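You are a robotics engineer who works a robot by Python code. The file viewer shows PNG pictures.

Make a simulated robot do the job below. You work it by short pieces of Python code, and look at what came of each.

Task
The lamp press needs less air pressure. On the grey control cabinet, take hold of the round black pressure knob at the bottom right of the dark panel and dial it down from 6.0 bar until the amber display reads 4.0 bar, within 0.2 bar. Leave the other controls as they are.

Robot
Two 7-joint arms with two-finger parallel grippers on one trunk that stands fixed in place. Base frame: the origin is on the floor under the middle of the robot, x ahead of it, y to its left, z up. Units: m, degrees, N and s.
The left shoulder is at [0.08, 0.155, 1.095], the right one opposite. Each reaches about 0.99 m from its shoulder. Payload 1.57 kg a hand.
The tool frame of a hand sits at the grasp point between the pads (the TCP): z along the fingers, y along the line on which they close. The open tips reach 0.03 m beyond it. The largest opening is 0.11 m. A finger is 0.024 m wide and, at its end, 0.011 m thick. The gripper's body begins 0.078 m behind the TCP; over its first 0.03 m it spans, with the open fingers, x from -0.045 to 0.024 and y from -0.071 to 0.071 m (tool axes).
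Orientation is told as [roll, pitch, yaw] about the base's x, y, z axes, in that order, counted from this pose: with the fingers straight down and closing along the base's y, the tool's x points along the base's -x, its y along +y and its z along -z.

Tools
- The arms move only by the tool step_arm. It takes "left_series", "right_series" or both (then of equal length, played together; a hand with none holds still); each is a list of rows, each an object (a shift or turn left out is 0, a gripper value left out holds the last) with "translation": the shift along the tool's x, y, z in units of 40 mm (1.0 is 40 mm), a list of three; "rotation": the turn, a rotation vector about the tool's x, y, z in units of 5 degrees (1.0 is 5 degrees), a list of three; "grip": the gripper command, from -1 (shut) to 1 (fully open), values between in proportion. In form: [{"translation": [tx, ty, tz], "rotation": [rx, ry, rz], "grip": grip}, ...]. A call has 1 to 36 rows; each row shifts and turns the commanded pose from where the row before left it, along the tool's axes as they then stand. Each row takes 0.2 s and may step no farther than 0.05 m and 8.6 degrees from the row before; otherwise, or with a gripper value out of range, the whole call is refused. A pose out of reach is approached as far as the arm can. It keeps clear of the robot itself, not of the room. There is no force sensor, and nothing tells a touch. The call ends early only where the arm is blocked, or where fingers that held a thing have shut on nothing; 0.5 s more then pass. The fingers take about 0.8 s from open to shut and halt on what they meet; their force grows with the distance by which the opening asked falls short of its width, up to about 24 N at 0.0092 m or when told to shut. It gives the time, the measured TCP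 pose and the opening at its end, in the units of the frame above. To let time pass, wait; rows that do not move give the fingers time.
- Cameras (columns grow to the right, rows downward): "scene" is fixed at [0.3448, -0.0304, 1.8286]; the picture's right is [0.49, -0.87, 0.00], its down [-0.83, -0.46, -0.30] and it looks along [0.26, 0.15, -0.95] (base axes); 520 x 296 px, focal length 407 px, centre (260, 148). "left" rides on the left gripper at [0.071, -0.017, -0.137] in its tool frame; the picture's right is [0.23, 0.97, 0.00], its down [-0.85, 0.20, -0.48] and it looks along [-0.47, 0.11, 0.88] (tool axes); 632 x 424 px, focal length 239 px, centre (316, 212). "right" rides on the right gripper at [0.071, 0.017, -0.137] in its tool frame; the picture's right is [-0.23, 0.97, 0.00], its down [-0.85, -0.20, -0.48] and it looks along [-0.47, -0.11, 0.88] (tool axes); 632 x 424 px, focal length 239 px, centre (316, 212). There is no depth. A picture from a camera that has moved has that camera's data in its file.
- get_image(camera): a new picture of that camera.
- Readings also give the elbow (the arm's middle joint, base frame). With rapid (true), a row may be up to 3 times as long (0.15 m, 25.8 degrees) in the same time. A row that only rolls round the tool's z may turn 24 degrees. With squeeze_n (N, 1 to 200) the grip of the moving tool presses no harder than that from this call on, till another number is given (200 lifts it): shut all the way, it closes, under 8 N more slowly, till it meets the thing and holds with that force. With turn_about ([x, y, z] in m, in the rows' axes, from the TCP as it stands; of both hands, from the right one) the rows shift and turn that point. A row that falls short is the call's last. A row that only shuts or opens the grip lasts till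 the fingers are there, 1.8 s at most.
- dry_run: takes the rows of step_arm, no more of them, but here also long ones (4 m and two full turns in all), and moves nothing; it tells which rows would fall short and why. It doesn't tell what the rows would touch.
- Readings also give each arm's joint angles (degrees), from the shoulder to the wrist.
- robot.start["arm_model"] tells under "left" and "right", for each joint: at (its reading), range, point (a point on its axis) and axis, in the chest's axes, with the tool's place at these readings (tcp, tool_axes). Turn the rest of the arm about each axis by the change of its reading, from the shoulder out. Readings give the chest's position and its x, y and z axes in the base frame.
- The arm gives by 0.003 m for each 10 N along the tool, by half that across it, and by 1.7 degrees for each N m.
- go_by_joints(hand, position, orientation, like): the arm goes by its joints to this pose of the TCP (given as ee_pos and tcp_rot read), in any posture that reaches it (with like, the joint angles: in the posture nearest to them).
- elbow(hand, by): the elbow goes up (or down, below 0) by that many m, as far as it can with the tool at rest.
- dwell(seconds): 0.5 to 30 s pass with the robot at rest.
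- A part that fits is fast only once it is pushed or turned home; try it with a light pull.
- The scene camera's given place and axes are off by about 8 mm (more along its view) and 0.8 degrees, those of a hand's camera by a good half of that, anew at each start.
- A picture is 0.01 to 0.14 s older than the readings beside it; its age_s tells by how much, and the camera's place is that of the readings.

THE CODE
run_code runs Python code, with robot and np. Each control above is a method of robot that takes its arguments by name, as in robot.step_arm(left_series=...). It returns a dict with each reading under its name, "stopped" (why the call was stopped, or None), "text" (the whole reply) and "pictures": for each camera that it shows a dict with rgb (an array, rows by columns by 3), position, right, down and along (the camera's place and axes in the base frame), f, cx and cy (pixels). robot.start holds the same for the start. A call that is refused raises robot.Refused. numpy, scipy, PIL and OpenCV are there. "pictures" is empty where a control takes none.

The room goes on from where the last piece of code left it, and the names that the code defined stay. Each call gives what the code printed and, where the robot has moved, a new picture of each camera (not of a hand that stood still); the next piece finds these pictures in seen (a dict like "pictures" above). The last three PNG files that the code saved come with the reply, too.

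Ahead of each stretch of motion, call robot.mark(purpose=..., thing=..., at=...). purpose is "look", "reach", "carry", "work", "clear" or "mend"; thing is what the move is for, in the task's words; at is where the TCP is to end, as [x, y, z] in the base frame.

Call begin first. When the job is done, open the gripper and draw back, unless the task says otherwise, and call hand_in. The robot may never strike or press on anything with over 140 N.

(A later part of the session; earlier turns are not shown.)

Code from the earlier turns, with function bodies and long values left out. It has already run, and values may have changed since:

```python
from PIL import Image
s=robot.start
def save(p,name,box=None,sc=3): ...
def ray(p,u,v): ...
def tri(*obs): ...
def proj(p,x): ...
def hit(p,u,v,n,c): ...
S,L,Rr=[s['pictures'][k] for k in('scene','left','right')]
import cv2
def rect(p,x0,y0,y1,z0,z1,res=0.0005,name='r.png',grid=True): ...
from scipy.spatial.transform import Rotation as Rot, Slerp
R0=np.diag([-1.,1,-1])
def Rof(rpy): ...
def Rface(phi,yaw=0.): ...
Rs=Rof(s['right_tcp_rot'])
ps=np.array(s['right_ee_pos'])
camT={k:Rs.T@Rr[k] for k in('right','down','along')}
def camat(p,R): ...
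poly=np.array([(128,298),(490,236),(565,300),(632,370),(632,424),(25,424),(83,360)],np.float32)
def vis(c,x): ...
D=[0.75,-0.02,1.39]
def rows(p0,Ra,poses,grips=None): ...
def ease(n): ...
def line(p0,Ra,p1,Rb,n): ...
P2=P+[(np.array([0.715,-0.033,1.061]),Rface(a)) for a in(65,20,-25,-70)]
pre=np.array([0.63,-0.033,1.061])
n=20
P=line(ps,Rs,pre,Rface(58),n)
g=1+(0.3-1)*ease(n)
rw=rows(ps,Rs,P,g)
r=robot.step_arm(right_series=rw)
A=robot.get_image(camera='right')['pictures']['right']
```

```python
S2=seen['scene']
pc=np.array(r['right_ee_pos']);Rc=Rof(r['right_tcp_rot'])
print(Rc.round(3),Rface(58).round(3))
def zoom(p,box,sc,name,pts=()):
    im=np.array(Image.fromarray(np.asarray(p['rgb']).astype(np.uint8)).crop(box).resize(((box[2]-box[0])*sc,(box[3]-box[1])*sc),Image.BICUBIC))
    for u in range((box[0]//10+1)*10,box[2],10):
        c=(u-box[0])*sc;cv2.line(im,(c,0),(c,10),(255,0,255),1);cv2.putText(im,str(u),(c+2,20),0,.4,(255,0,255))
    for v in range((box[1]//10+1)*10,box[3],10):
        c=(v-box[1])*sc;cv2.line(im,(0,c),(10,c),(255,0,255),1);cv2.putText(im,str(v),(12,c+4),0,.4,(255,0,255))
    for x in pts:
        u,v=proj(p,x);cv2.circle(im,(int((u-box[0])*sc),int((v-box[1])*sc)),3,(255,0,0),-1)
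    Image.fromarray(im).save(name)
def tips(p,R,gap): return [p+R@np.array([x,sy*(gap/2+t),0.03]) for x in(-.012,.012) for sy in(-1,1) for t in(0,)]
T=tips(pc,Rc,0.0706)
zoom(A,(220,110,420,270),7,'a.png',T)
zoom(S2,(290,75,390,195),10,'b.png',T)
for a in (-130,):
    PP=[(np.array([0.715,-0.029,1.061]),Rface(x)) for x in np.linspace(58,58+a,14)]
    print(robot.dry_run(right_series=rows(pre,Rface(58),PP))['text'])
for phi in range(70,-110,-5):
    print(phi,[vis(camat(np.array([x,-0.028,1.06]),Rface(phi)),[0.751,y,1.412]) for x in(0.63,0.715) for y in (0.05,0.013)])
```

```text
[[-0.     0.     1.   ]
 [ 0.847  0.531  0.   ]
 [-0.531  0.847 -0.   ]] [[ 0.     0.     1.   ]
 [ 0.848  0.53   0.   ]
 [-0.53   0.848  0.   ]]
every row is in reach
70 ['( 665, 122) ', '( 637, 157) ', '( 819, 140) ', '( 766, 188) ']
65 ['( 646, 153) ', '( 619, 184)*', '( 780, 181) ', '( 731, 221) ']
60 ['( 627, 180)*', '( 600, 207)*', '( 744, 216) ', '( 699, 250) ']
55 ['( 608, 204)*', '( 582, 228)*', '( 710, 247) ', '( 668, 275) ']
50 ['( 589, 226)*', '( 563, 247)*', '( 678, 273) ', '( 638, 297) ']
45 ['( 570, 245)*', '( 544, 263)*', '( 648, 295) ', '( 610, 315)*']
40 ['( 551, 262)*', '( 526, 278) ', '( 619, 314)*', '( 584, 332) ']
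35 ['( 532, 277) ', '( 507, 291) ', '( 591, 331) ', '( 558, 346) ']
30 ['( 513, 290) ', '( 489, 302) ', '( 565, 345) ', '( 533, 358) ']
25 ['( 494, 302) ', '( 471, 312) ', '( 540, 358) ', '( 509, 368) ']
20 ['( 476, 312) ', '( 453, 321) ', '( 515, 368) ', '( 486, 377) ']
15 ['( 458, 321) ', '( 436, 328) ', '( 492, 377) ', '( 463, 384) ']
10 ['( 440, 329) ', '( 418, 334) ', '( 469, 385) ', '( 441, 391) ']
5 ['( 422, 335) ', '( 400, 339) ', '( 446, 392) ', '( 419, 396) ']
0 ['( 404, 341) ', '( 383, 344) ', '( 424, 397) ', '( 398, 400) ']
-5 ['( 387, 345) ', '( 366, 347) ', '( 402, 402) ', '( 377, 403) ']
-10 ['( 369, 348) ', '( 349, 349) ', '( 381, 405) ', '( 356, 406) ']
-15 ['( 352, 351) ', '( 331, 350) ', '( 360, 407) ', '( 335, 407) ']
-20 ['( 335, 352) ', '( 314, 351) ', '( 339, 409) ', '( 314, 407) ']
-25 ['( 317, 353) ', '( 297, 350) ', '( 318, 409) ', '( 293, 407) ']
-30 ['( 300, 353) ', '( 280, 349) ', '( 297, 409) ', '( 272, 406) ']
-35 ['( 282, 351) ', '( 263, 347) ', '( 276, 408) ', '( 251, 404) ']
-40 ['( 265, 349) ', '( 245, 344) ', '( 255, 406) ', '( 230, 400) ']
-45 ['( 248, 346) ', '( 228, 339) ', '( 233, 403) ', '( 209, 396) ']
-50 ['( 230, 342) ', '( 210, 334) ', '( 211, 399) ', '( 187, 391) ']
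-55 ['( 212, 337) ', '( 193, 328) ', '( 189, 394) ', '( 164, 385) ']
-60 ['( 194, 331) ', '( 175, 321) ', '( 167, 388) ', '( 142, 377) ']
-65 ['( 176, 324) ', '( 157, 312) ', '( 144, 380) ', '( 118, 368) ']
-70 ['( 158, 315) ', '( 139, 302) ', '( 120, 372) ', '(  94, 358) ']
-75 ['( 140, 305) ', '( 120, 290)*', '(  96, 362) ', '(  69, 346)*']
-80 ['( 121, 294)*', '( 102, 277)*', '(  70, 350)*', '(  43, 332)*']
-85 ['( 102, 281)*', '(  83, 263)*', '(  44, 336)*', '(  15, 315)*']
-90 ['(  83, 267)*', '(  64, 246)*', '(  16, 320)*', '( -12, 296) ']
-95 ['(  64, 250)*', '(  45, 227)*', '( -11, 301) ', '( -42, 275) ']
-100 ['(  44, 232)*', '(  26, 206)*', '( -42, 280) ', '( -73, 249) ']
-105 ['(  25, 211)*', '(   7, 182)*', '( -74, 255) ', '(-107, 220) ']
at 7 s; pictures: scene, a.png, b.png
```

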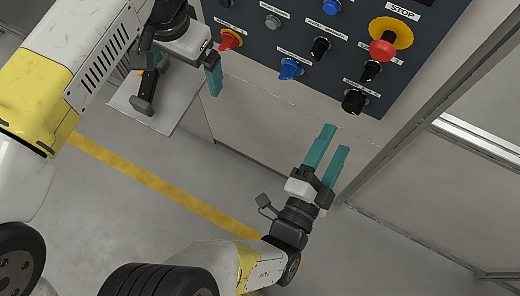

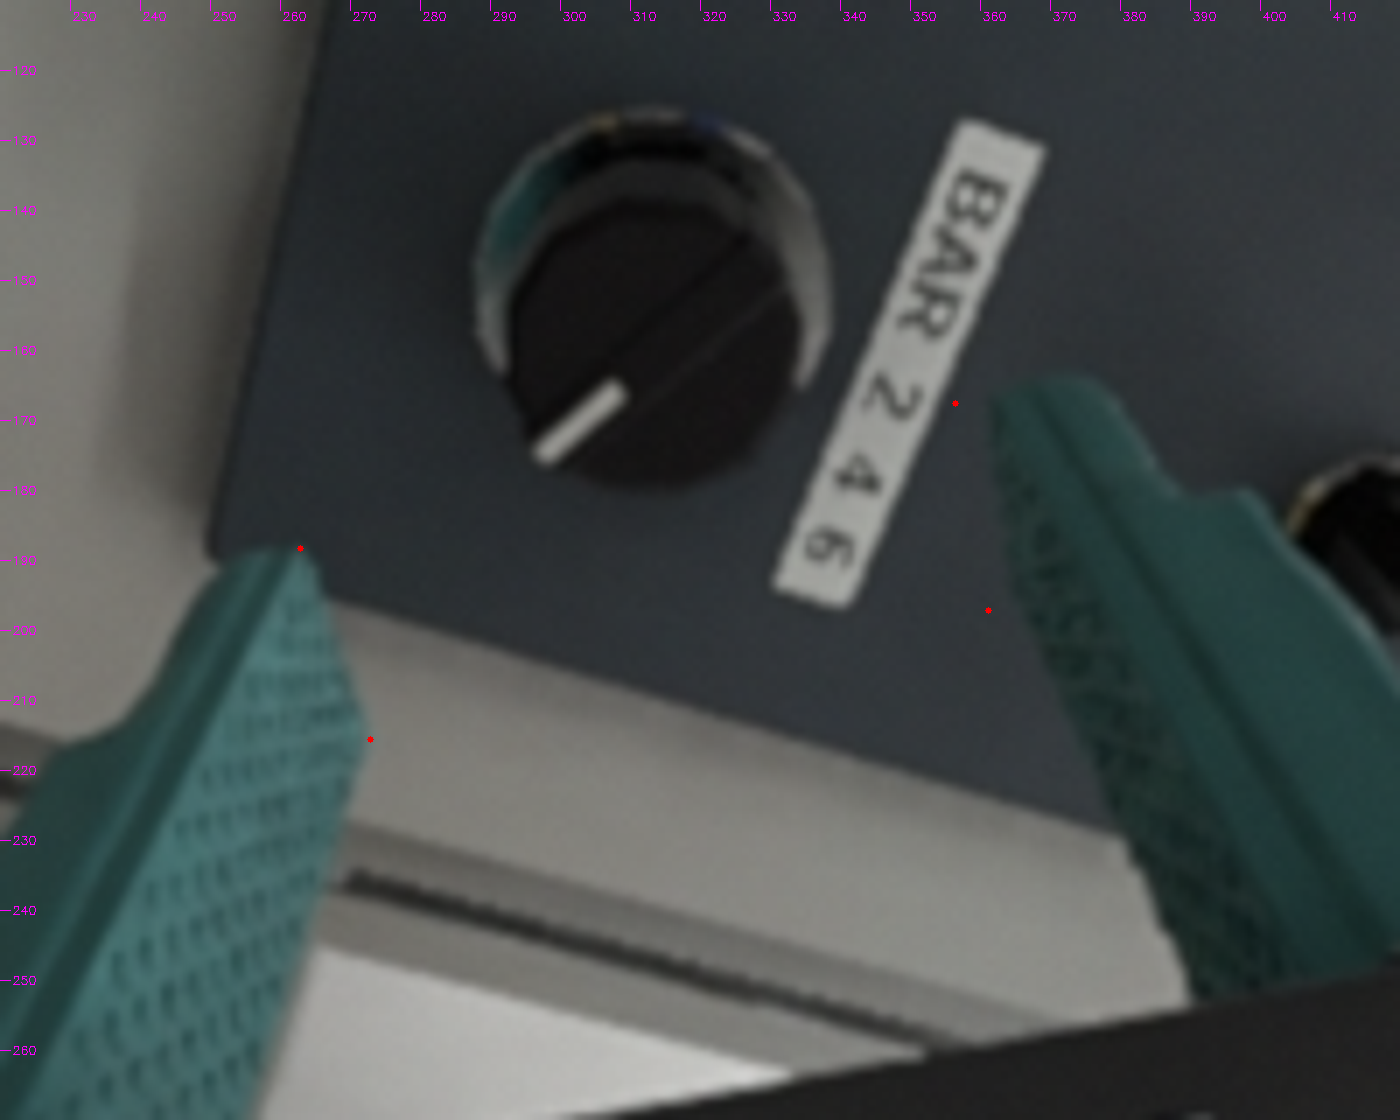

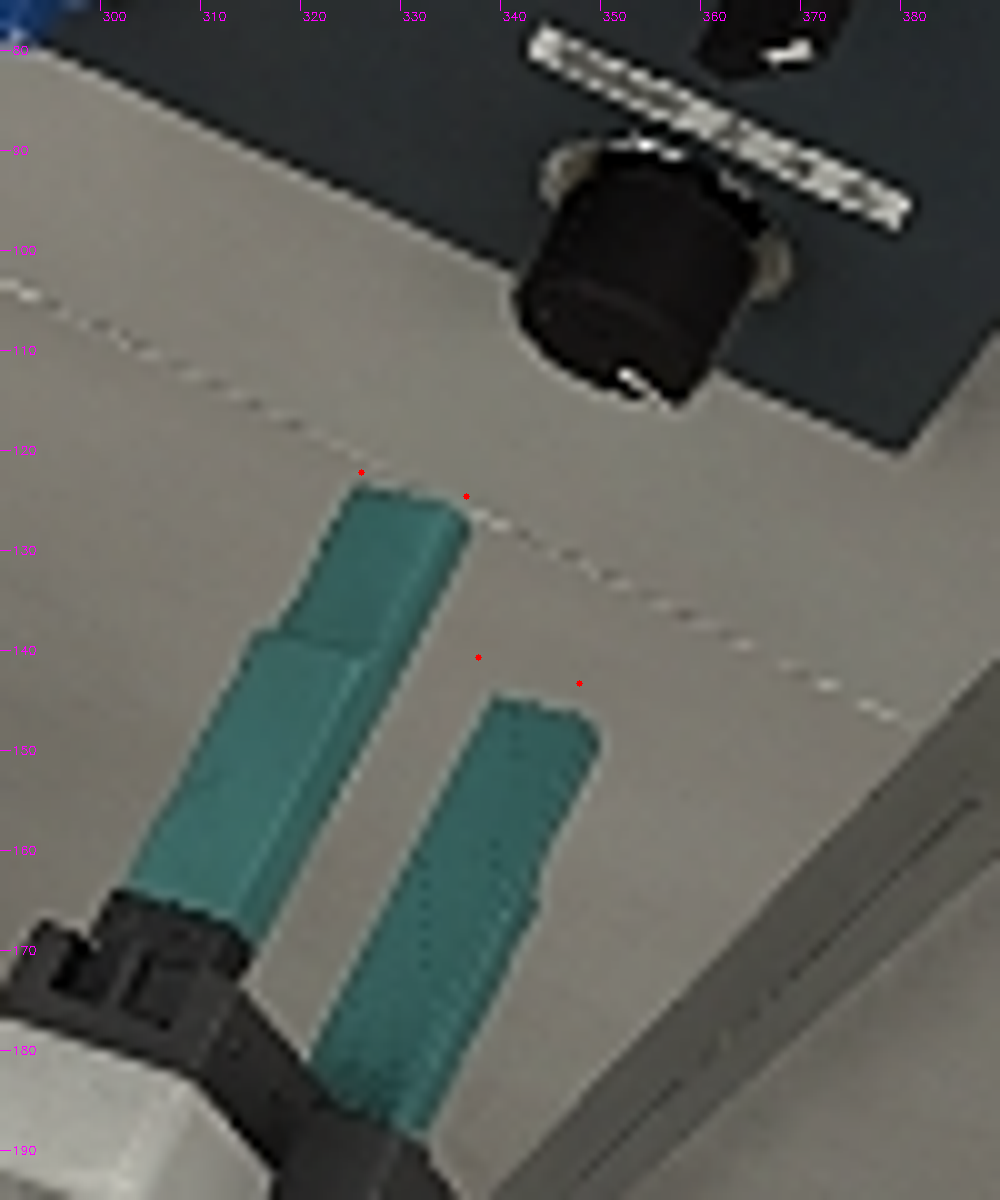

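```python
from scipy.optimize import least_squares
Rl=Rof(s['left_tcp_rot'])
views={'S':(S,np.eye(3),0),'L':(L,Rl,1),'A':(A,Rc,2),'R':(Rr,Rs,2)}
def adj(k,c):
    p,F,i=views[k];e=c[6*i:6*i+6];Q=Rot.from_rotvec(F@e[3:]).as_matrix()
    return dict(position=p['position']+F@e[:3],right=Q@p['right'],down=Q@p['down'],along=Q@p['along'],f=p['f'],cx=p['cx'],cy=p['cy'])
obs={'TL':{'A':(369.4,131.2),'S':(344.3,77.5)},'BL':{'A':(357.5,126.7),'S':(342.4,80.5)},
'BR':{'A':(330.2,193.5),'S':(379.8,98.3),'L':(56.5,226.6)},'TR':{'A':(341.2,197),'S':(381.5,95.3),'L':(47,232.5)},
'corner':{'A':(249.2,189),'S':(380.3,120.6)},'ring':{'A':(313.2,151.3),'S':(356.5,97),'L':(108.2,219)},
'amTL':{'A':(537.4,74),'S':(306.3,17.3)},'amBR':{'A':(473.6,149.6),'S':(347.3,41.5)},
'disp':{'A':(526.5,247.5),'S':(430.5,7.2)},
'opTR':{'A':(400.5,57.5),'S':(313.3,63),'R':(567.5,292)}if False else {'A':(400.5,57.5),'S':(313.3,63),'R':(574.5,300)},
'opBR':{'A':(387.8,52.3),'S':(311.7,66),'R':(567,292)},
'red':{'S':(231.3,37.5),'L':(307.5,257.5)},
'face':{'A':(313.7,159.5),'S':(350.6,109.3),'L':(105.5,201)},'mark':{'A':(303,170.3),'S':(354.2,113.6),'L':(100.3,195.3)}}
names=list(obs);X0=np.array([tri(*[(views[k][0],*uv) for k,uv in obs[n].items()])[0] for n in names])
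known=[('A',T[0],(272.5,215.5)),('A',T[1],(365.5,195.5)),('A',T[2],(263.5,188)),('A',T[3],(361,165)),('S',T[0],(348.7,146.5)),('S',T[2],(339,144.3)),('S',T[1],(337.3,127.5))]
for k,x,uv in known:print(k,proj(views[k][0],x).round(1),uv)
def res(v):
    c=v[:18];pl=v[18:20];X=v[20:].reshape(-1,3);cs={k:adj(k,c) for k in views};o=[]
    for n,x in zip(names,X):
        for k,uv in obs[n].items():o+=list((proj(cs[k],x)-uv)/0.6)
        if n not in('face','mark'):o.append((x[0]-pl[0]-pl[1]*(x[1]+0.03))/0.0012)
    for k,x,uv in known:o+=list((proj(cs[k],x)-uv)/1.2)
    o+=list(c/np.array([.006]*3+[.01]*3+([.0035]*3+[.006]*3)*2))
    return np.array(o)
f=least_squares(res,np.r_[np.zeros(18),0.751,0,X0.ravel()])
sd=np.sqrt(np.diag(np.linalg.inv(f.jac.T@f.jac)))
print(f.cost,f.x[:18].reshape(3,6).round(4),f.x[18:20],sd[18:20])
for n,x,e in zip(names,f.x[20:].reshape(-1,3),sd[20:].reshape(-1,3)):print(n,x.round(4),e.round(4))
# left look pose
pl0=np.array(s['left_ee_pos']);camL={k:Rl.T@L[k] for k in('right','down','along')};camL['position']=Rl.T@(L['position']-pl0)
def camatL(p,R): return dict(position=p+R@camL['position'],right=R@camL['right'],down=R@camL['down'],along=R@camL['along'],f=238.7,cx=316,cy=212)
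polyL=np.array([(0,424),(0,372),(68,312),(58,278),(95,245),(130,225),(198,170),(243,153),(246,185),(205,245),(430,285),(388,218),(402,192),(445,225),(520,302),(575,375),(632,424)],np.float32)
def margin(c):
    m=1e9
    for y in(-0.04,0.055):
        for z in(1.395,1.43):
            u,v=proj(c,[0.751,y,z]);m=min(m,u,v,632-u,424-v,-cv2.pointPolygonTest(polyL,(float(u),float(v)),True))
    return m
out=[]
for th in range(10,75,5):
  for ya in range(-30,70,10):
    for dz in(0,.04,.08,.12):
      Q=Rot.from_euler('y',-th,degrees=True).as_matrix()@Rot.from_euler('z',ya,degrees=True).as_matrix()@R0
      m=margin(camatL(pl0+[0,0,dz],Q))
      if m>14: out.append((round(np.hypot(th,ya)+dz*200),th,ya,dz,round(m)))
print(sorted(out)[:15])
```

```text
A [272.9 215.6] (272.5, 215.5)
A [361.2 197.3] (365.5, 195.5)
A [262.9 188.4] (263.5, 188)
A [356.5 167.6] (361, 165)
S [348.  143.4] (348.7, 146.5)
S [337.8 140.8] (339, 144.3)
S [336.7 124.7] (337.3, 127.5)
17.7382111239142 [[ 0.0027  0.0058  0.0079  0.0034 -0.001  -0.0118]
 [-0.0035 -0.0004  0.0034  0.0027  0.     -0.0078]
 [-0.002  -0.0023  0.0047  0.0007 -0.0028 -0.0027]] [0.75836305 0.00492226] [0.00110301 0.00872101]
TL [0.7585 0.0092 1.1083] [0.0013 0.0009 0.0009]
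BL [0.7584 0.0095 1.0946] [0.0013 0.0009 0.0009]
BR [ 0.758  -0.0715  1.0946] [0.0013 0.001  0.0008]
TR [ 0.758  -0.071   1.1085] [0.0013 0.001  0.0008]
corner [ 0.7593 -0.0984  1.0018] [0.0016 0.0012 0.0011]
ring [ 0.7575 -0.0305  1.0594] [0.0013 0.0009 0.0008]
amTL [0.7593 0.109  1.2372] [0.0013 0.0012 0.0016]
amBR [0.7584 0.0287 1.2241] [0.0012 0.001  0.0014]
disp [ 0.7579 -0.0599  1.3748] [0.0011 0.0014 0.0021]
opTR [0.7593 0.0779 1.1074] [0.0012 0.001  0.0009]
opBR [0.7588 0.0781 1.0947] [0.0013 0.001  0.0009]
red [0.7599 0.2734 1.0558] [0.0028 0.0021 0.0041]
face [ 0.7259 -0.0298  1.0598] [0.0014 0.0008 0.0007]
mark [ 0.723  -0.042   1.0529] [0.0014 0.0009 0.0007]
[(90, 65, 10, 0.12, 19), (95, 70, 10, 0.12, 23), (97, 70, 20, 0.12, 21)]
at 7 s; pictures: none, as the robot has not moved
```

```python
T0=tips(ps,Rs,0.1101)
zoom(Rr,(200,130,430,250),6,'a.png',T0)
for x in T0:print(proj(Rr,x).round(1))
def res2(v):
    dg,dl=v[-2:];v=v[:-2]
    c=v[:18];pl=v[18:20];X=v[20:].reshape(-1,3);cs={k:adj(k,c) for k in views};o=[]
    for n,x in zip(names,X):
        for k,uv in obs[n].items():o+=list((proj(cs[k],x)-uv)/0.6)
        if n not in('face','mark'):o.append((x[0]-pl[0]-pl[1]*(x[1]+0.03))/0.0012)
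    Ta=tips(pc+Rc[:,2]*dl,Rc,0.0706+dg);Tb=tips(ps+Rs[:,2]*dl,Rs,0.1101+dg)
    kn=[('A',Ta[0],(272.5,215.5)),('A',Ta[1],(365.5,195.5)),('A',Ta[2],(263.5,188)),('A',Ta[3],(361,165)),('S',Ta[0],(348.7,146.5)),('S',Ta[2],(339,144.3)),('S',Ta[1],(337.3,127.5)),
        ('R',Tb[0],(248.7,219)),('R',Tb[1],(391.5,189)),('R',Tb[2],(238.5,194.3)),('R',Tb[3],(389.3,160))]
    for k,x,uv in kn:o+=list((proj(cs[k],x)-uv)/1.2)
    o+=list(c/np.array([.006]*3+[.01]*3+([.0035]*3+[.006]*3)*2))+[dg/0.002,dl/0.002]
    return np.array(o)
f2=least_squares(res2,np.r_[f.x,0,0]);sd=np.sqrt(np.diag(np.linalg.inv(f2.jac.T@f2.jac)))
print(f2.cost,f2.x[:18].reshape(3,6).round(4),f2.x[18:20],sd[18:20],f2.x[-2:])
for n,x in zip(names,f2.x[20:-2].reshape(-1,3)):
    if n in('ring','face','mark'):print(n,x.round(4))
rng=np.random.default_rng(0);out=[]
for i in range(40000):
    rv=rng.uniform([-50,-70,-70],[30,0,50]);d=rng.uniform([-.12,0,0],[0.0,.1,.16])
    Q=Rot.from_rotvec(rv,degrees=True).as_matrix()@R0
    c=camatL(pl0+d,Q)
    if (np.array([0.751,0,1.41])-c['position'])@c['along']<0.05: continue
    m=margin(c)
    if m>12: out.append((round(np.linalg.norm(rv)+np.linalg.norm(d)*200),rv.round().tolist(),d.round(2).tolist(),round(m)))
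for o in sorted(out)[:12]:print(o)
```

```text
[251.8 218. ]
[389.4 189.1]
[240.6 191.3]
[386.5 158.6]
27.764808946909557 [[ 0.0019  0.0061  0.0104  0.003  -0.001  -0.0081]
 [-0.0032  0.001   0.0028  0.0025 -0.0003 -0.0091]
 [-0.0003 -0.001   0.0035  0.0007 -0.0033 -0.0021]] [7.58535548e-01 3.85822496e-04] [0.00115851 0.00876449] [0.00205175 0.00081032]
ring [ 0.7578 -0.0289  1.0598]
face [ 0.7262 -0.0283  1.0602]
mark [ 0.7233 -0.0405  1.0532]
(59, [-35.0, -24.0, 8.0], [-0.03, 0.05, 0.06], 12)
(59, [-34.0, -9.0, 7.0], [-0.01, 0.07, 0.09], 16)
(59, [-33.0, -32.0, 14.0], [-0.01, 0.02, 0.05], 14)
(59, [-31.0, -21.0, 11.0], [-0.0, 0.02, 0.1], 17)
(60, [-43.0, -15.0, 12.0], [-0.03, 0.03, 0.05], 21)
(61, [-46.0, -10.0, 4.0], [-0.02, 0.07, 0.01], 22)
(61, [-41.0, -4.0, 14.0], [-0.0, 0.02, 0.09], 25)
(61, [-33.0, -35.0, 9.0], [-0.01, 0.04, 0.04], 23)
(62, [-46.0, -12.0, 10.0], [-0.02, 0.04, 0.05], 25)
(62, [-45.0, -25.0, 16.0], [-0.0, 0.03, 0.02], 30)
(62, [-44.0, -4.0, 2.0], [-0.02, 0.08, 0.04], 16)
(62, [-29.0, -25.0, 7.0], [-0.03, 0.06, 0.09], 13)
at 7 s; pictures: a.png
```

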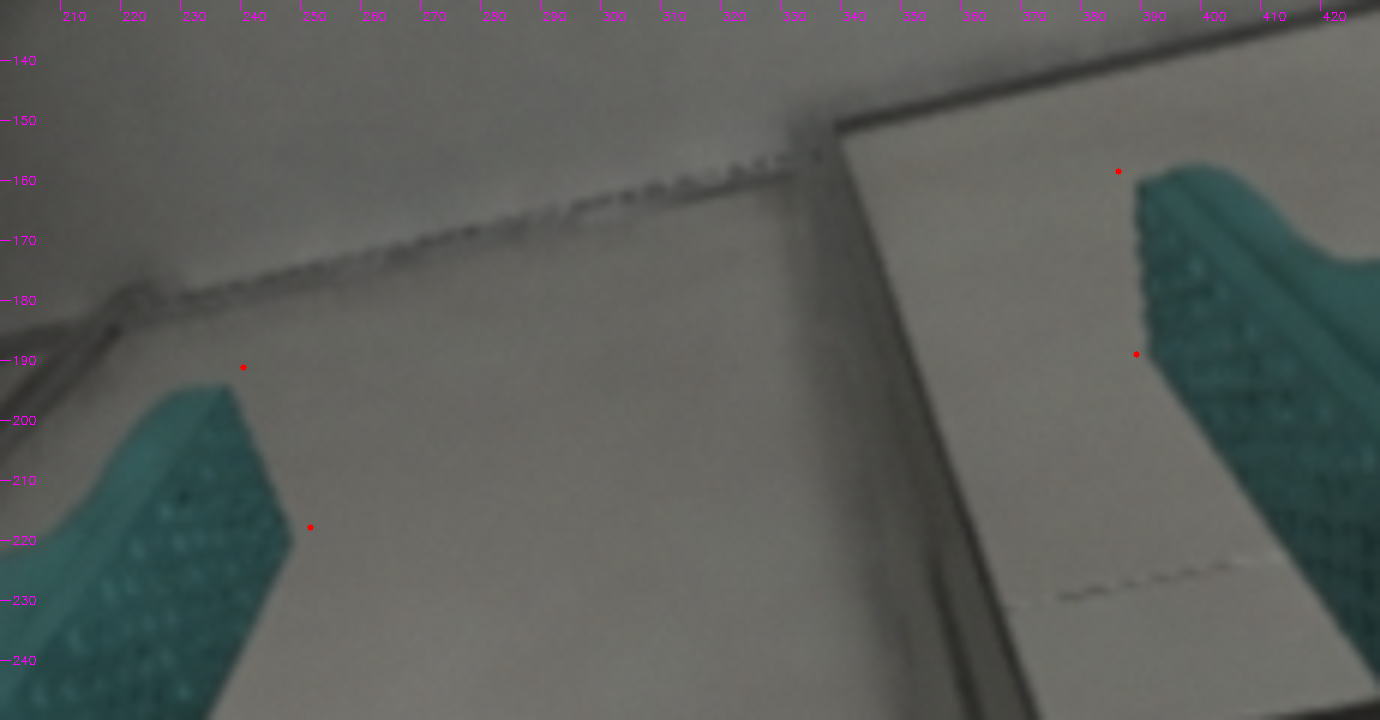

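```python
QL=Rot.from_rotvec([-36,-28,12],degrees=True).as_matrix()@R0;qL=pl0+[-0.02,0.02,0.06]
print(margin(camatL(qL,QL)))
lw=rows(pl0,Rl,line(pl0,Rl,qL,QL,10))
d=robot.dry_run(left_series=lw)['text'];print(d)
if 'every row' in d:
    robot.mark(purpose='look',thing='amber display',at=qL.tolist())
    r1=robot.step_arm(left_series=lw);print(r1['text'])
    G=np.array([0.716,-0.029,1.060])
    if r1['stopped'] is None:
        robot.mark(purpose='reach',thing='round black pressure knob',at=G.tolist())
        r2=robot.step_arm(right_series=rows(pc,Rface(58),line(pc,Rface(58),G,Rface(58),8)));print(r2['text'])
        B=robot.get_image(camera='right')['pictures']['right'];L2=robot.get_image(camera='left')['pictures']['left']
        zoom(B,(220,120,430,290),6,'a.png',[np.array(r2['right_ee_pos'])+[dx,0,0] for dx in(0.009,0.041)])
        rect(L2,0.757,-0.2,0.4,0.92,1.55,name='b.png')
```

```text
16.68454360328169
every row is in reach
clock: 10.5
left_ee_pos: [0.5557, 0.2651, 1.2923]
left_tcp_rot: [-40.9, -22.0, 20.9]
left_finger_gap: 0.1101
left_joint angles: [18.9, 0.4, -7.2, 94.4, 37.5, 70.1, -24.5]
left_elbow: [0.1172, 0.2349, 1.4805]
right_ee_pos: [0.6276, -0.0328, 1.0622]
right_tcp_rot: [90.0, -32.1, -90.0]
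right_finger_gap: 0.0706
right_joint angles: [-59.2, 46.7, -43.8, 140.2, 22.9, -75.3, 75.6]
right_elbow: [0.258, 0.0483, 1.3801]
left joints allow a turn about the tool's z of: [140.0, -190.0]
chest position: [0.0824, 0.0012, 1.0941]
chest axes: [[1.0, 0.0, -0.0025], [0.0, 1.0, -0.001], [0.0025, 0.001, 1.0]]
clock: 12.5
left_ee_pos: [0.5561, 0.265, 1.292]
left_tcp_rot: [-40.9, -22.0, 20.9]
left_finger_gap: 0.1101
left_joint angles: [18.9, 0.4, -7.2, 94.4, 37.5, 70.1, -24.5]
left_elbow: [0.1172, 0.2349, 1.4805]
right_ee_pos: [0.7178, -0.0297, 1.0589]
right_tcp_rot: [90.0, -32.1, -90.0]
right_finger_gap: 0.0706
right_joint angles: [-52.4, 51.1, -43.6, 125.0, 19.7, -66.4, 74.9]
right_elbow: [0.2993, 0.0439, 1.3544]
right joints allow a turn about the tool's z of: [230.0, -110.0]
chest position: [0.0827, 0.0013, 1.094]
chest axes: [[1.0, 0.0, -0.0028], [0.0, 1.0, -0.0011], [0.0028, 0.0011, 1.0]]
at 13 s; pictures: scene, right, left, a.png, b.png
```

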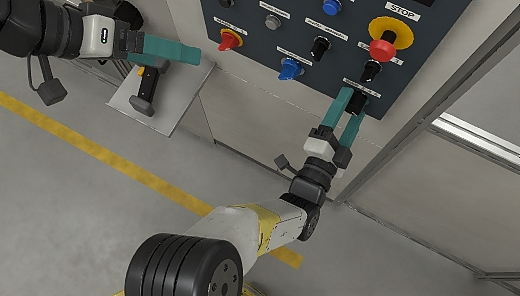

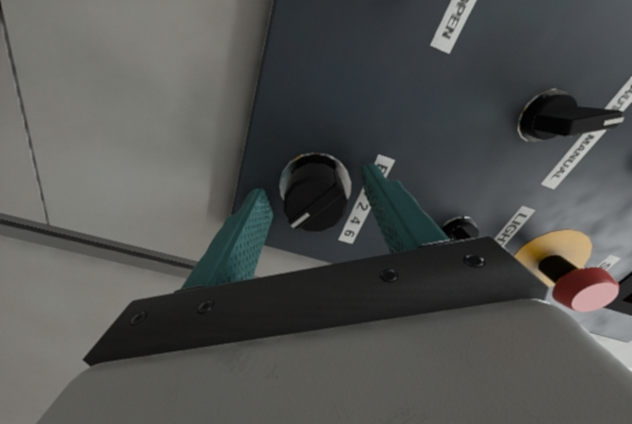

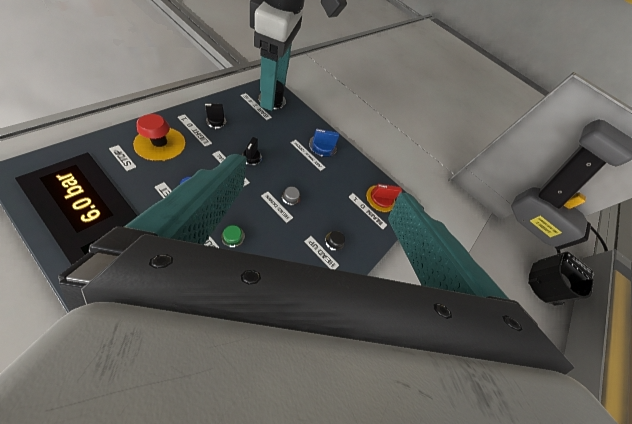

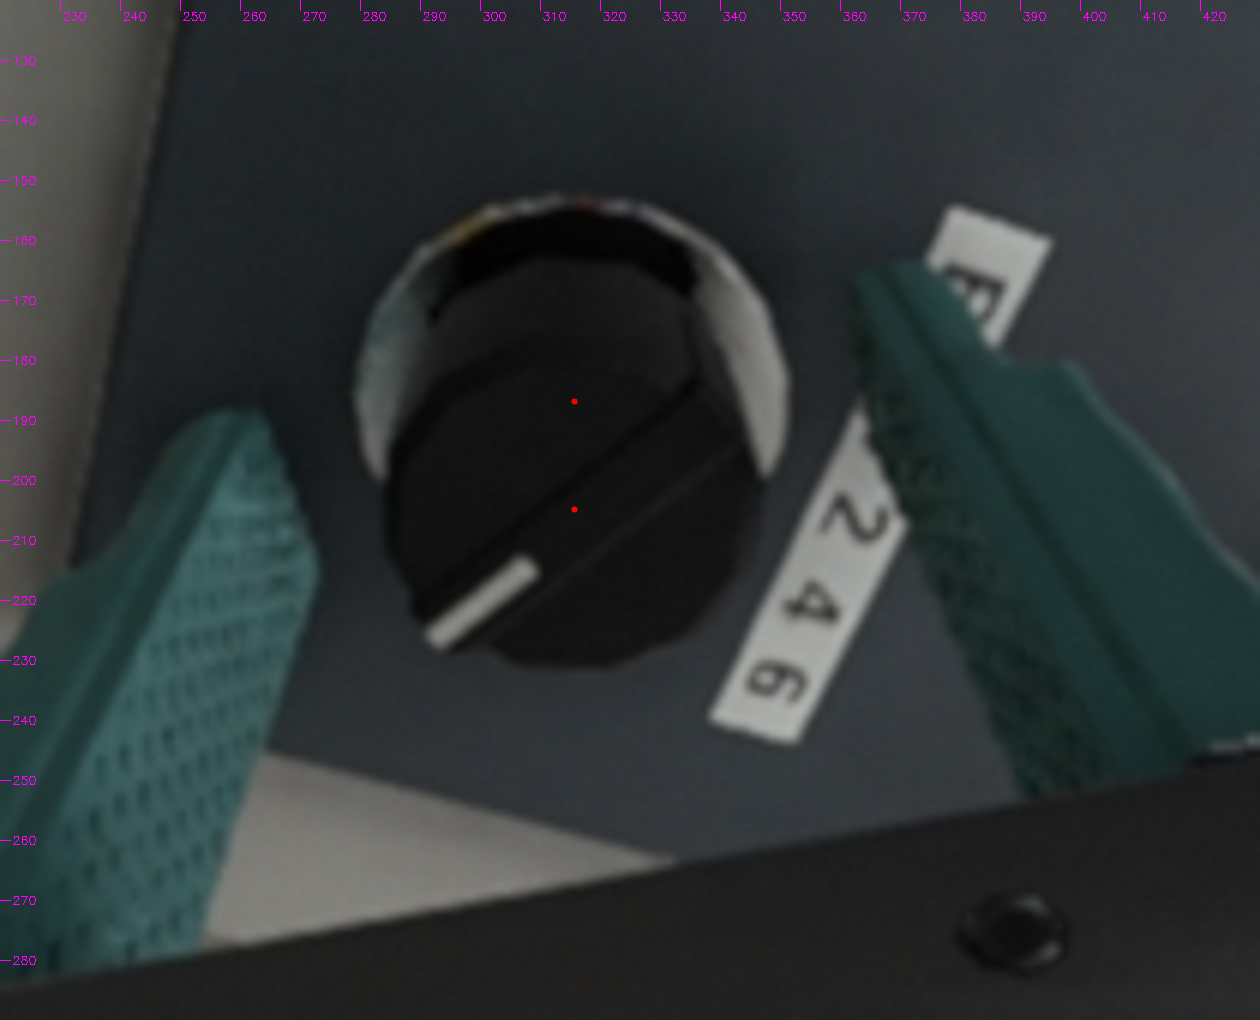

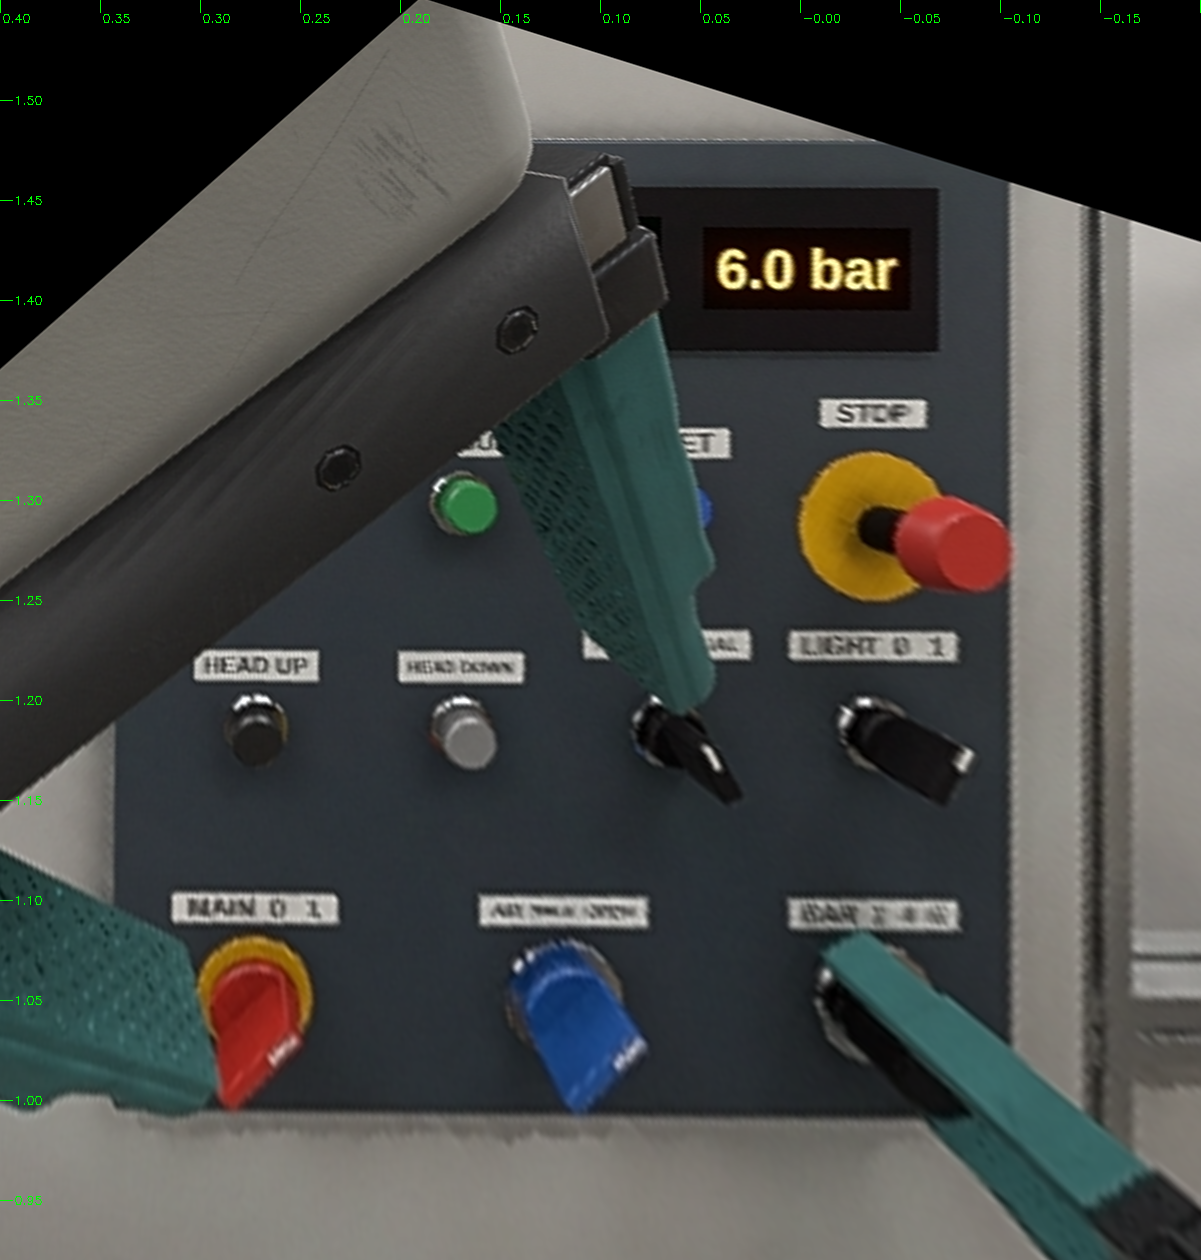

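```python
for a in(-140,140):
    print(a,robot.dry_run(right_series=[dict(rotation=[0,0,a/14/5])]*14)['text'])
```

```text
-140 every row is in reach
140 every row is in reach
at 13 s; pictures: scene
```

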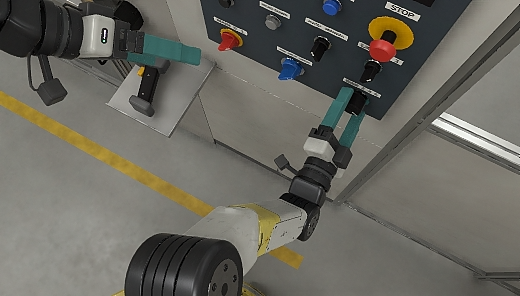

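```python
robot.mark(purpose='work',thing='round black pressure knob',at=G.tolist())
r3=robot.step_arm(right_series=[dict(grip=-1)],squeeze_n=18);print(r3['text'])
def show():
    global B,L2
    B=robot.get_image(camera='right')['pictures']['right'];L2=robot.get_image(camera='left')['pictures']['left']
    rect(B,0.723,-0.09,0.03,1.0,1.12,res=0.0002,name='a.png')
    rect(L2,0.757,-0.2,0.4,0.92,1.55,res=0.0007,name='b.png')
if r3['stopped'] is None and 0.03<r3['right_finger_gap']<0.05:
    st=np.diff(np.r_[0,ease(7)])*-40
    r4=robot.step_arm(right_series=[dict(rotation=[0,0,a/5]) for a in st]);print(r4['text'])
show()
```

```text
clock: 13.9
left_ee_pos: [0.5562, 0.2649, 1.292]
left_tcp_rot: [-40.9, -22.0, 20.9]
left_finger_gap: 0.1101
left_joint angles: [18.9, 0.4, -7.2, 94.4, 37.5, 70.1, -24.5]
left_elbow: [0.1172, 0.2349, 1.4805]
right_ee_pos: [0.7178, -0.0285, 1.0602]
right_tcp_rot: [90.1, -32.1, -90.1]
right_finger_gap: 0.0437
right_joint angles: [-52.5, 51.1, -43.6, 125.1, 19.8, -66.6, 74.9]
right_elbow: [0.2993, 0.0439, 1.3544]
right joints allow a turn about the tool's z of: [230.0, -110.0]
chest position: [0.0827, 0.0011, 1.0941]
chest axes: [[1.0, -0.0001, -0.0028], [0.0001, 1.0, -0.0009], [0.0028, 0.0009, 1.0]]
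clock: 15.6
left_ee_pos: [0.5563, 0.265, 1.2922]
left_tcp_rot: [-40.9, -22.0, 20.9]
left_finger_gap: 0.1101
left_joint angles: [18.9, 0.4, -7.2, 94.4, 37.5, 70.1, -24.5]
left_elbow: [0.1172, 0.2349, 1.4805]
right_ee_pos: [0.7168, -0.0298, 1.0605]
right_tcp_rot: [89.7, -71.9, -89.6]
right_finger_gap: 0.0437
right_joint angles: [-61.5, 59.9, -56.4, 125.2, 19.0, -62.1, 48.6]
right_elbow: [0.2747, 0.1078, 1.3177]
right joints allow a turn about the tool's z of: [270.0, -70.0]
chest position: [0.0829, 0.0012, 1.094]
chest axes: [[1.0, -0.0001, -0.003], [0.0001, 1.0, -0.001], [0.003, 0.001, 1.0]]
at 16 s; pictures: scene, right, a.png, b.png
```

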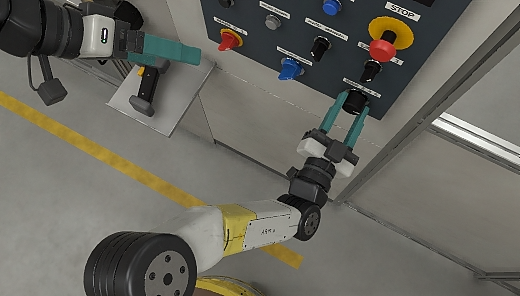

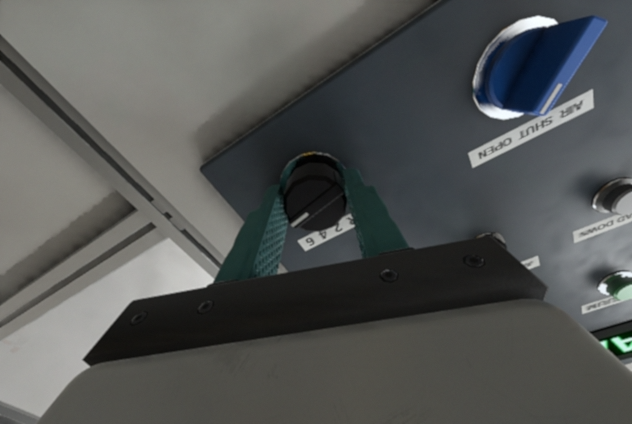

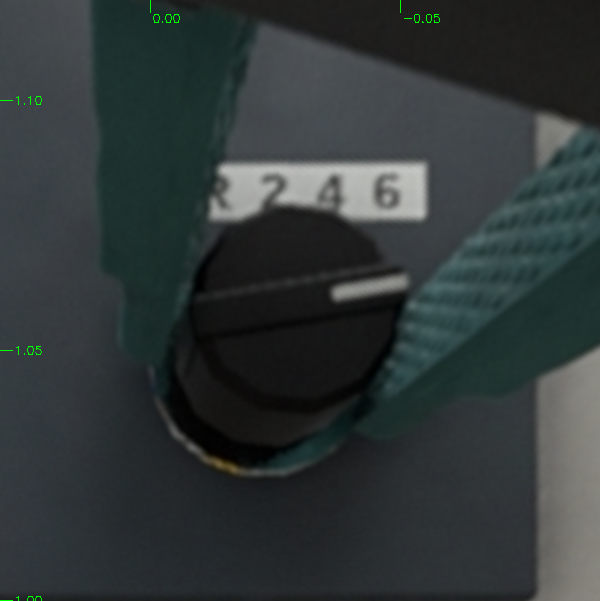

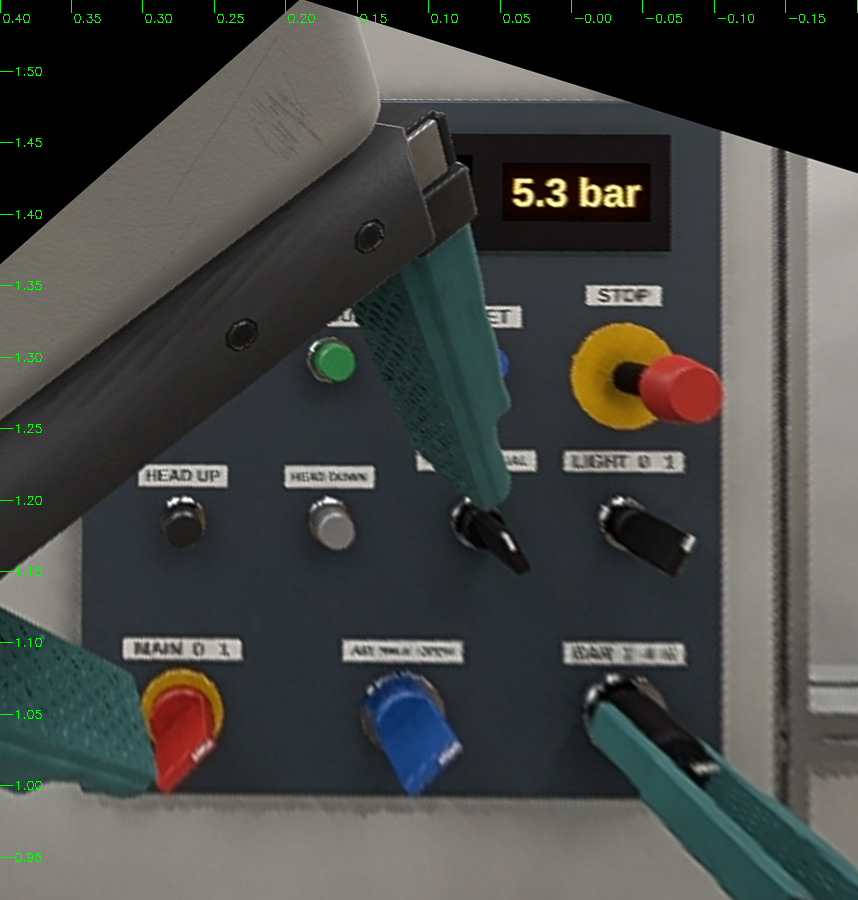

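```python
st=np.diff(np.r_[0,ease(12)])*-80
tw=[dict(rotation=[0,0,a/5]) for a in st]
d=robot.dry_run(right_series=tw)['text'];print(d)
if 'every row' in d:
    r5=robot.step_arm(right_series=tw);print(r5['text'])
    show()
```

```text
every row is in reach
clock: 18.2
left_ee_pos: [0.5562, 0.2651, 1.2922]
left_tcp_rot: [-40.9, -22.0, 20.9]
left_finger_gap: 0.1101
left_joint angles: [18.9, 0.4, -7.2, 94.4, 37.5, 70.1, -24.5]
left_elbow: [0.1172, 0.2349, 1.4805]
right_ee_pos: [0.7171, -0.0297, 1.0581]
right_tcp_rot: [-89.7, -27.9, 89.5]
right_finger_gap: 0.0437
right_joint angles: [-72.0, 82.1, -75.9, 125.1, 13.8, -53.7, -1.2]
right_elbow: [0.2347, 0.191, 1.1967]
right joints allow a turn about the tool's z of: [350.0, 0.0]
chest position: [0.0827, 0.0012, 1.094]
chest axes: [[1.0, 0.0, -0.0028], [0.0, 1.0, -0.001], [0.0028, 0.001, 1.0]]
at 18 s; pictures: scene, right, a.png, b.png
```

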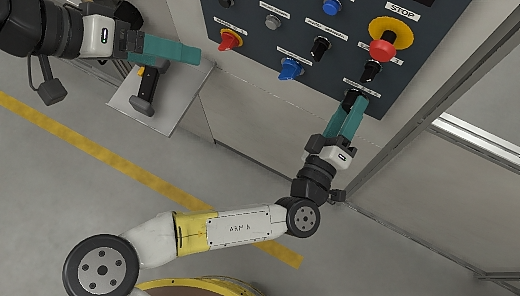

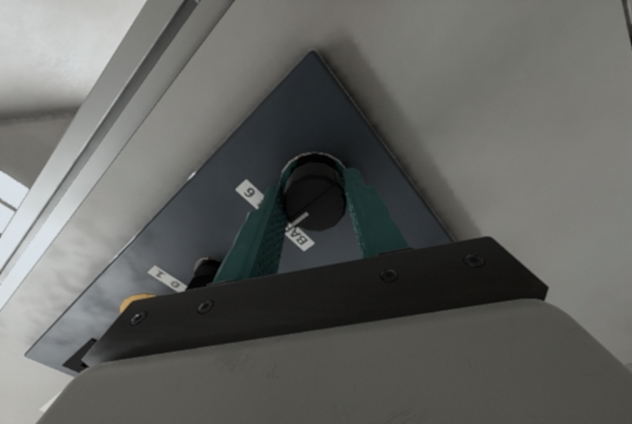

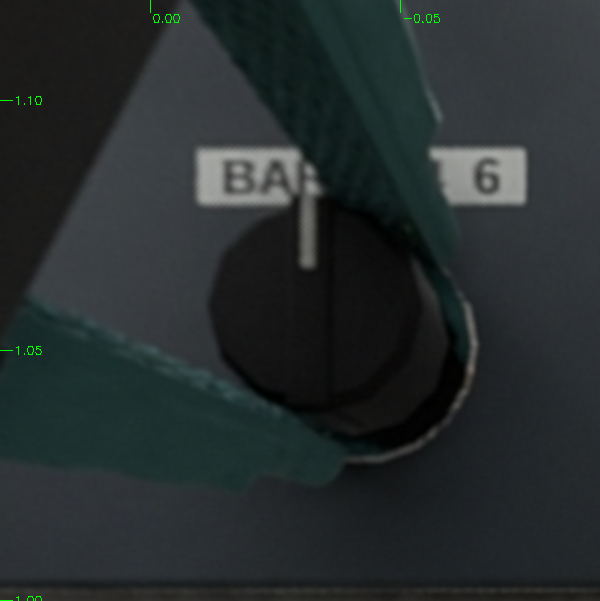

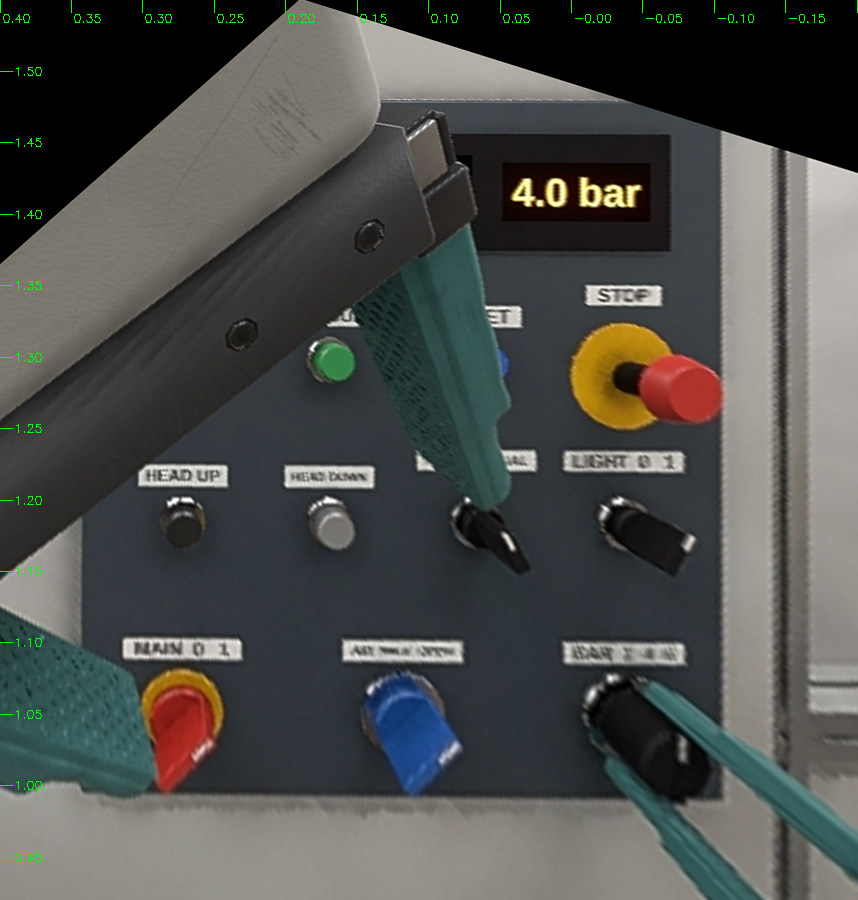

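```python
st=np.diff(np.r_[0,ease(9)])*-0.10
bw=[dict(grip=0.45)]+[dict(translation=[0,0,a/0.04]) for a in st]
d=robot.dry_run(right_series=bw);print(d['text'],d.keys())
def fk(side,q):
    m=s['arm_model'][side];R=np.eye(3);t=np.zeros(3);pts=[]
    for a0,a,p,ax in zip(m['at'],q,m['point'],m['axis']):
        p=np.array(p);pts.append(R@p+t);Q=Rot.from_rotvec(np.array(ax)*(a-a0),degrees=True).as_matrix()
        t=t+R@(p-Q@p);R=R@Q
    pts.append(R@np.array(m['tcp'])+t);return np.array(pts)+r5['chest position']
print(fk('left',r5['left_joint angles']).round(3));print(fk('right',r5['right_joint angles']).round(3))
save(seen['scene'],'a.png',None,2.5)
```

```text
every row is in reach dict_keys(['stopped', 'text', 'every row is in reach', 'pictures'])
[[0.08  0.132 0.946]
 [0.08  0.156 1.094]
 [0.08  0.175 1.21 ]
 [0.116 0.236 1.479]
 [0.218 0.29  1.5  ]
 [0.43  0.39  1.464]
 [0.465 0.354 1.415]
 [0.552 0.266 1.294]]
[[ 0.08  -0.13   0.946]
 [ 0.08  -0.154  1.094]
 [ 0.116 -0.047  1.128]
 [ 0.235  0.194  1.196]
 [ 0.331  0.139  1.155]
 [ 0.47  -0.029  1.062]
 [ 0.54  -0.029  1.063]
 [ 0.713 -0.03   1.063]]
at 18 s; pictures: scene, a.png
```

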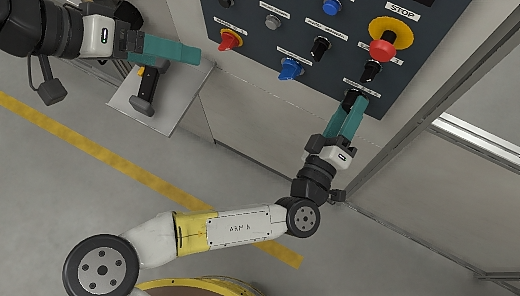

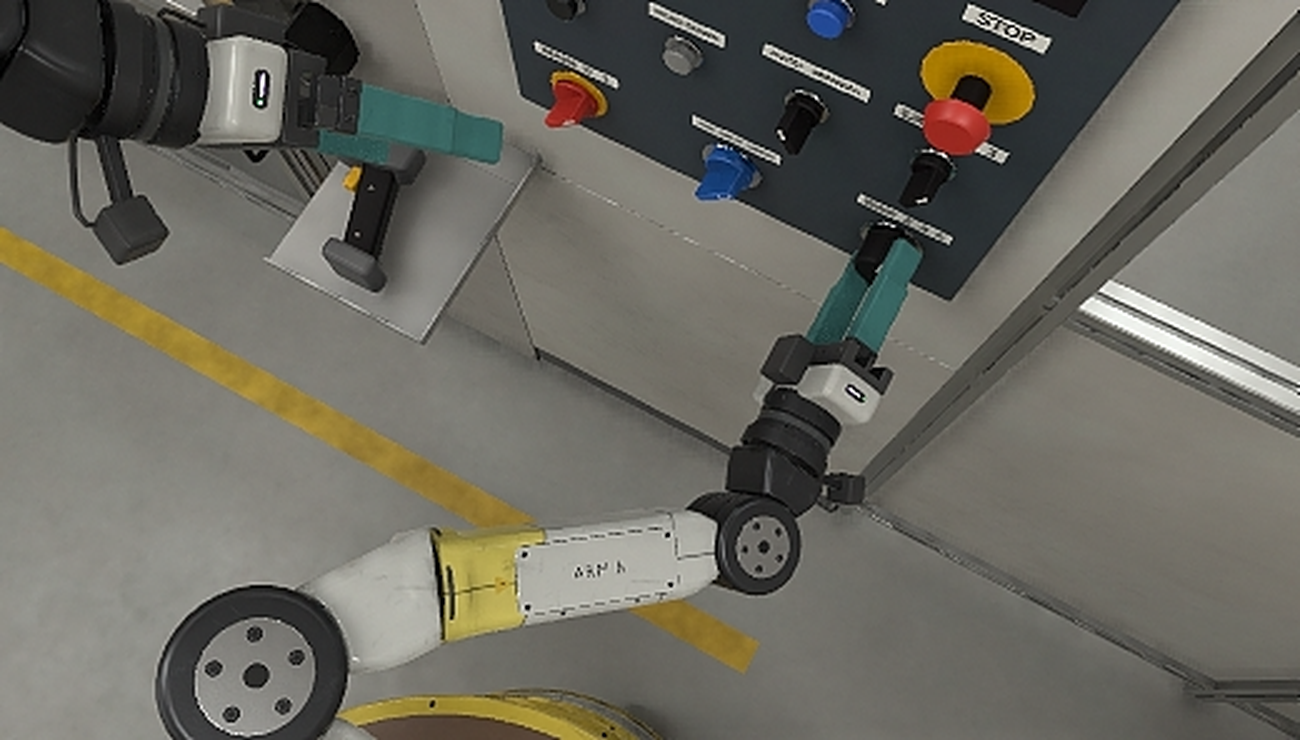

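```python
p0=np.array([0.717,-0.0297,1.059]);p1=p0+[-0.08,0,0];p2=np.array([0.635,-0.12,1.06])
P=[((1-t)**2*p0+2*t*(1-t)*p1+t*t*p2,Rface(-62+55*(1-(1-t)**2))) for t in ease(14)]
bw=[dict(grip=0.5)]+rows(p0,Rface(-62),P,0.5+0.5*ease(14))
print(max(np.linalg.norm(x.get('rotation',[0]))*5 for x in bw))
d=robot.dry_run(right_series=bw)['text'];print(d)
if 'every row' in d:
    robot.mark(purpose='clear',thing='round black pressure knob',at=p2.tolist())
    r6=robot.step_arm(right_series=bw);print(r6['text']);show()
```

```text
7.7491521389896985
every row is in reach
clock: 22.0
left_ee_pos: [0.5558, 0.2655, 1.2923]
left_tcp_rot: [-40.9, -22.0, 20.9]
left_finger_gap: 0.1101
left_joint angles: [18.9, 0.4, -7.2, 94.4, 37.5, 70.2, -24.5]
left_elbow: [0.1172, 0.2349, 1.4805]
right_ee_pos: [0.6343, -0.1201, 1.0598]
right_tcp_rot: [-89.8, -82.9, 89.6]
right_finger_gap: 0.1086
right_joint angles: [-59.1, 59.6, -63.2, 142.7, 9.2, -79.5, 33.2]
right_elbow: [0.2867, 0.0917, 1.3225]
right joints allow a turn about the tool's z of: [300.0, -80.0]
chest position: [0.0825, 0.0012, 1.0941]
chest axes: [[1.0, 0.0, -0.0027], [0.0, 1.0, -0.001], [0.0027, 0.001, 1.0]]
at 22 s; pictures: scene, right, a.png, b.png
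```

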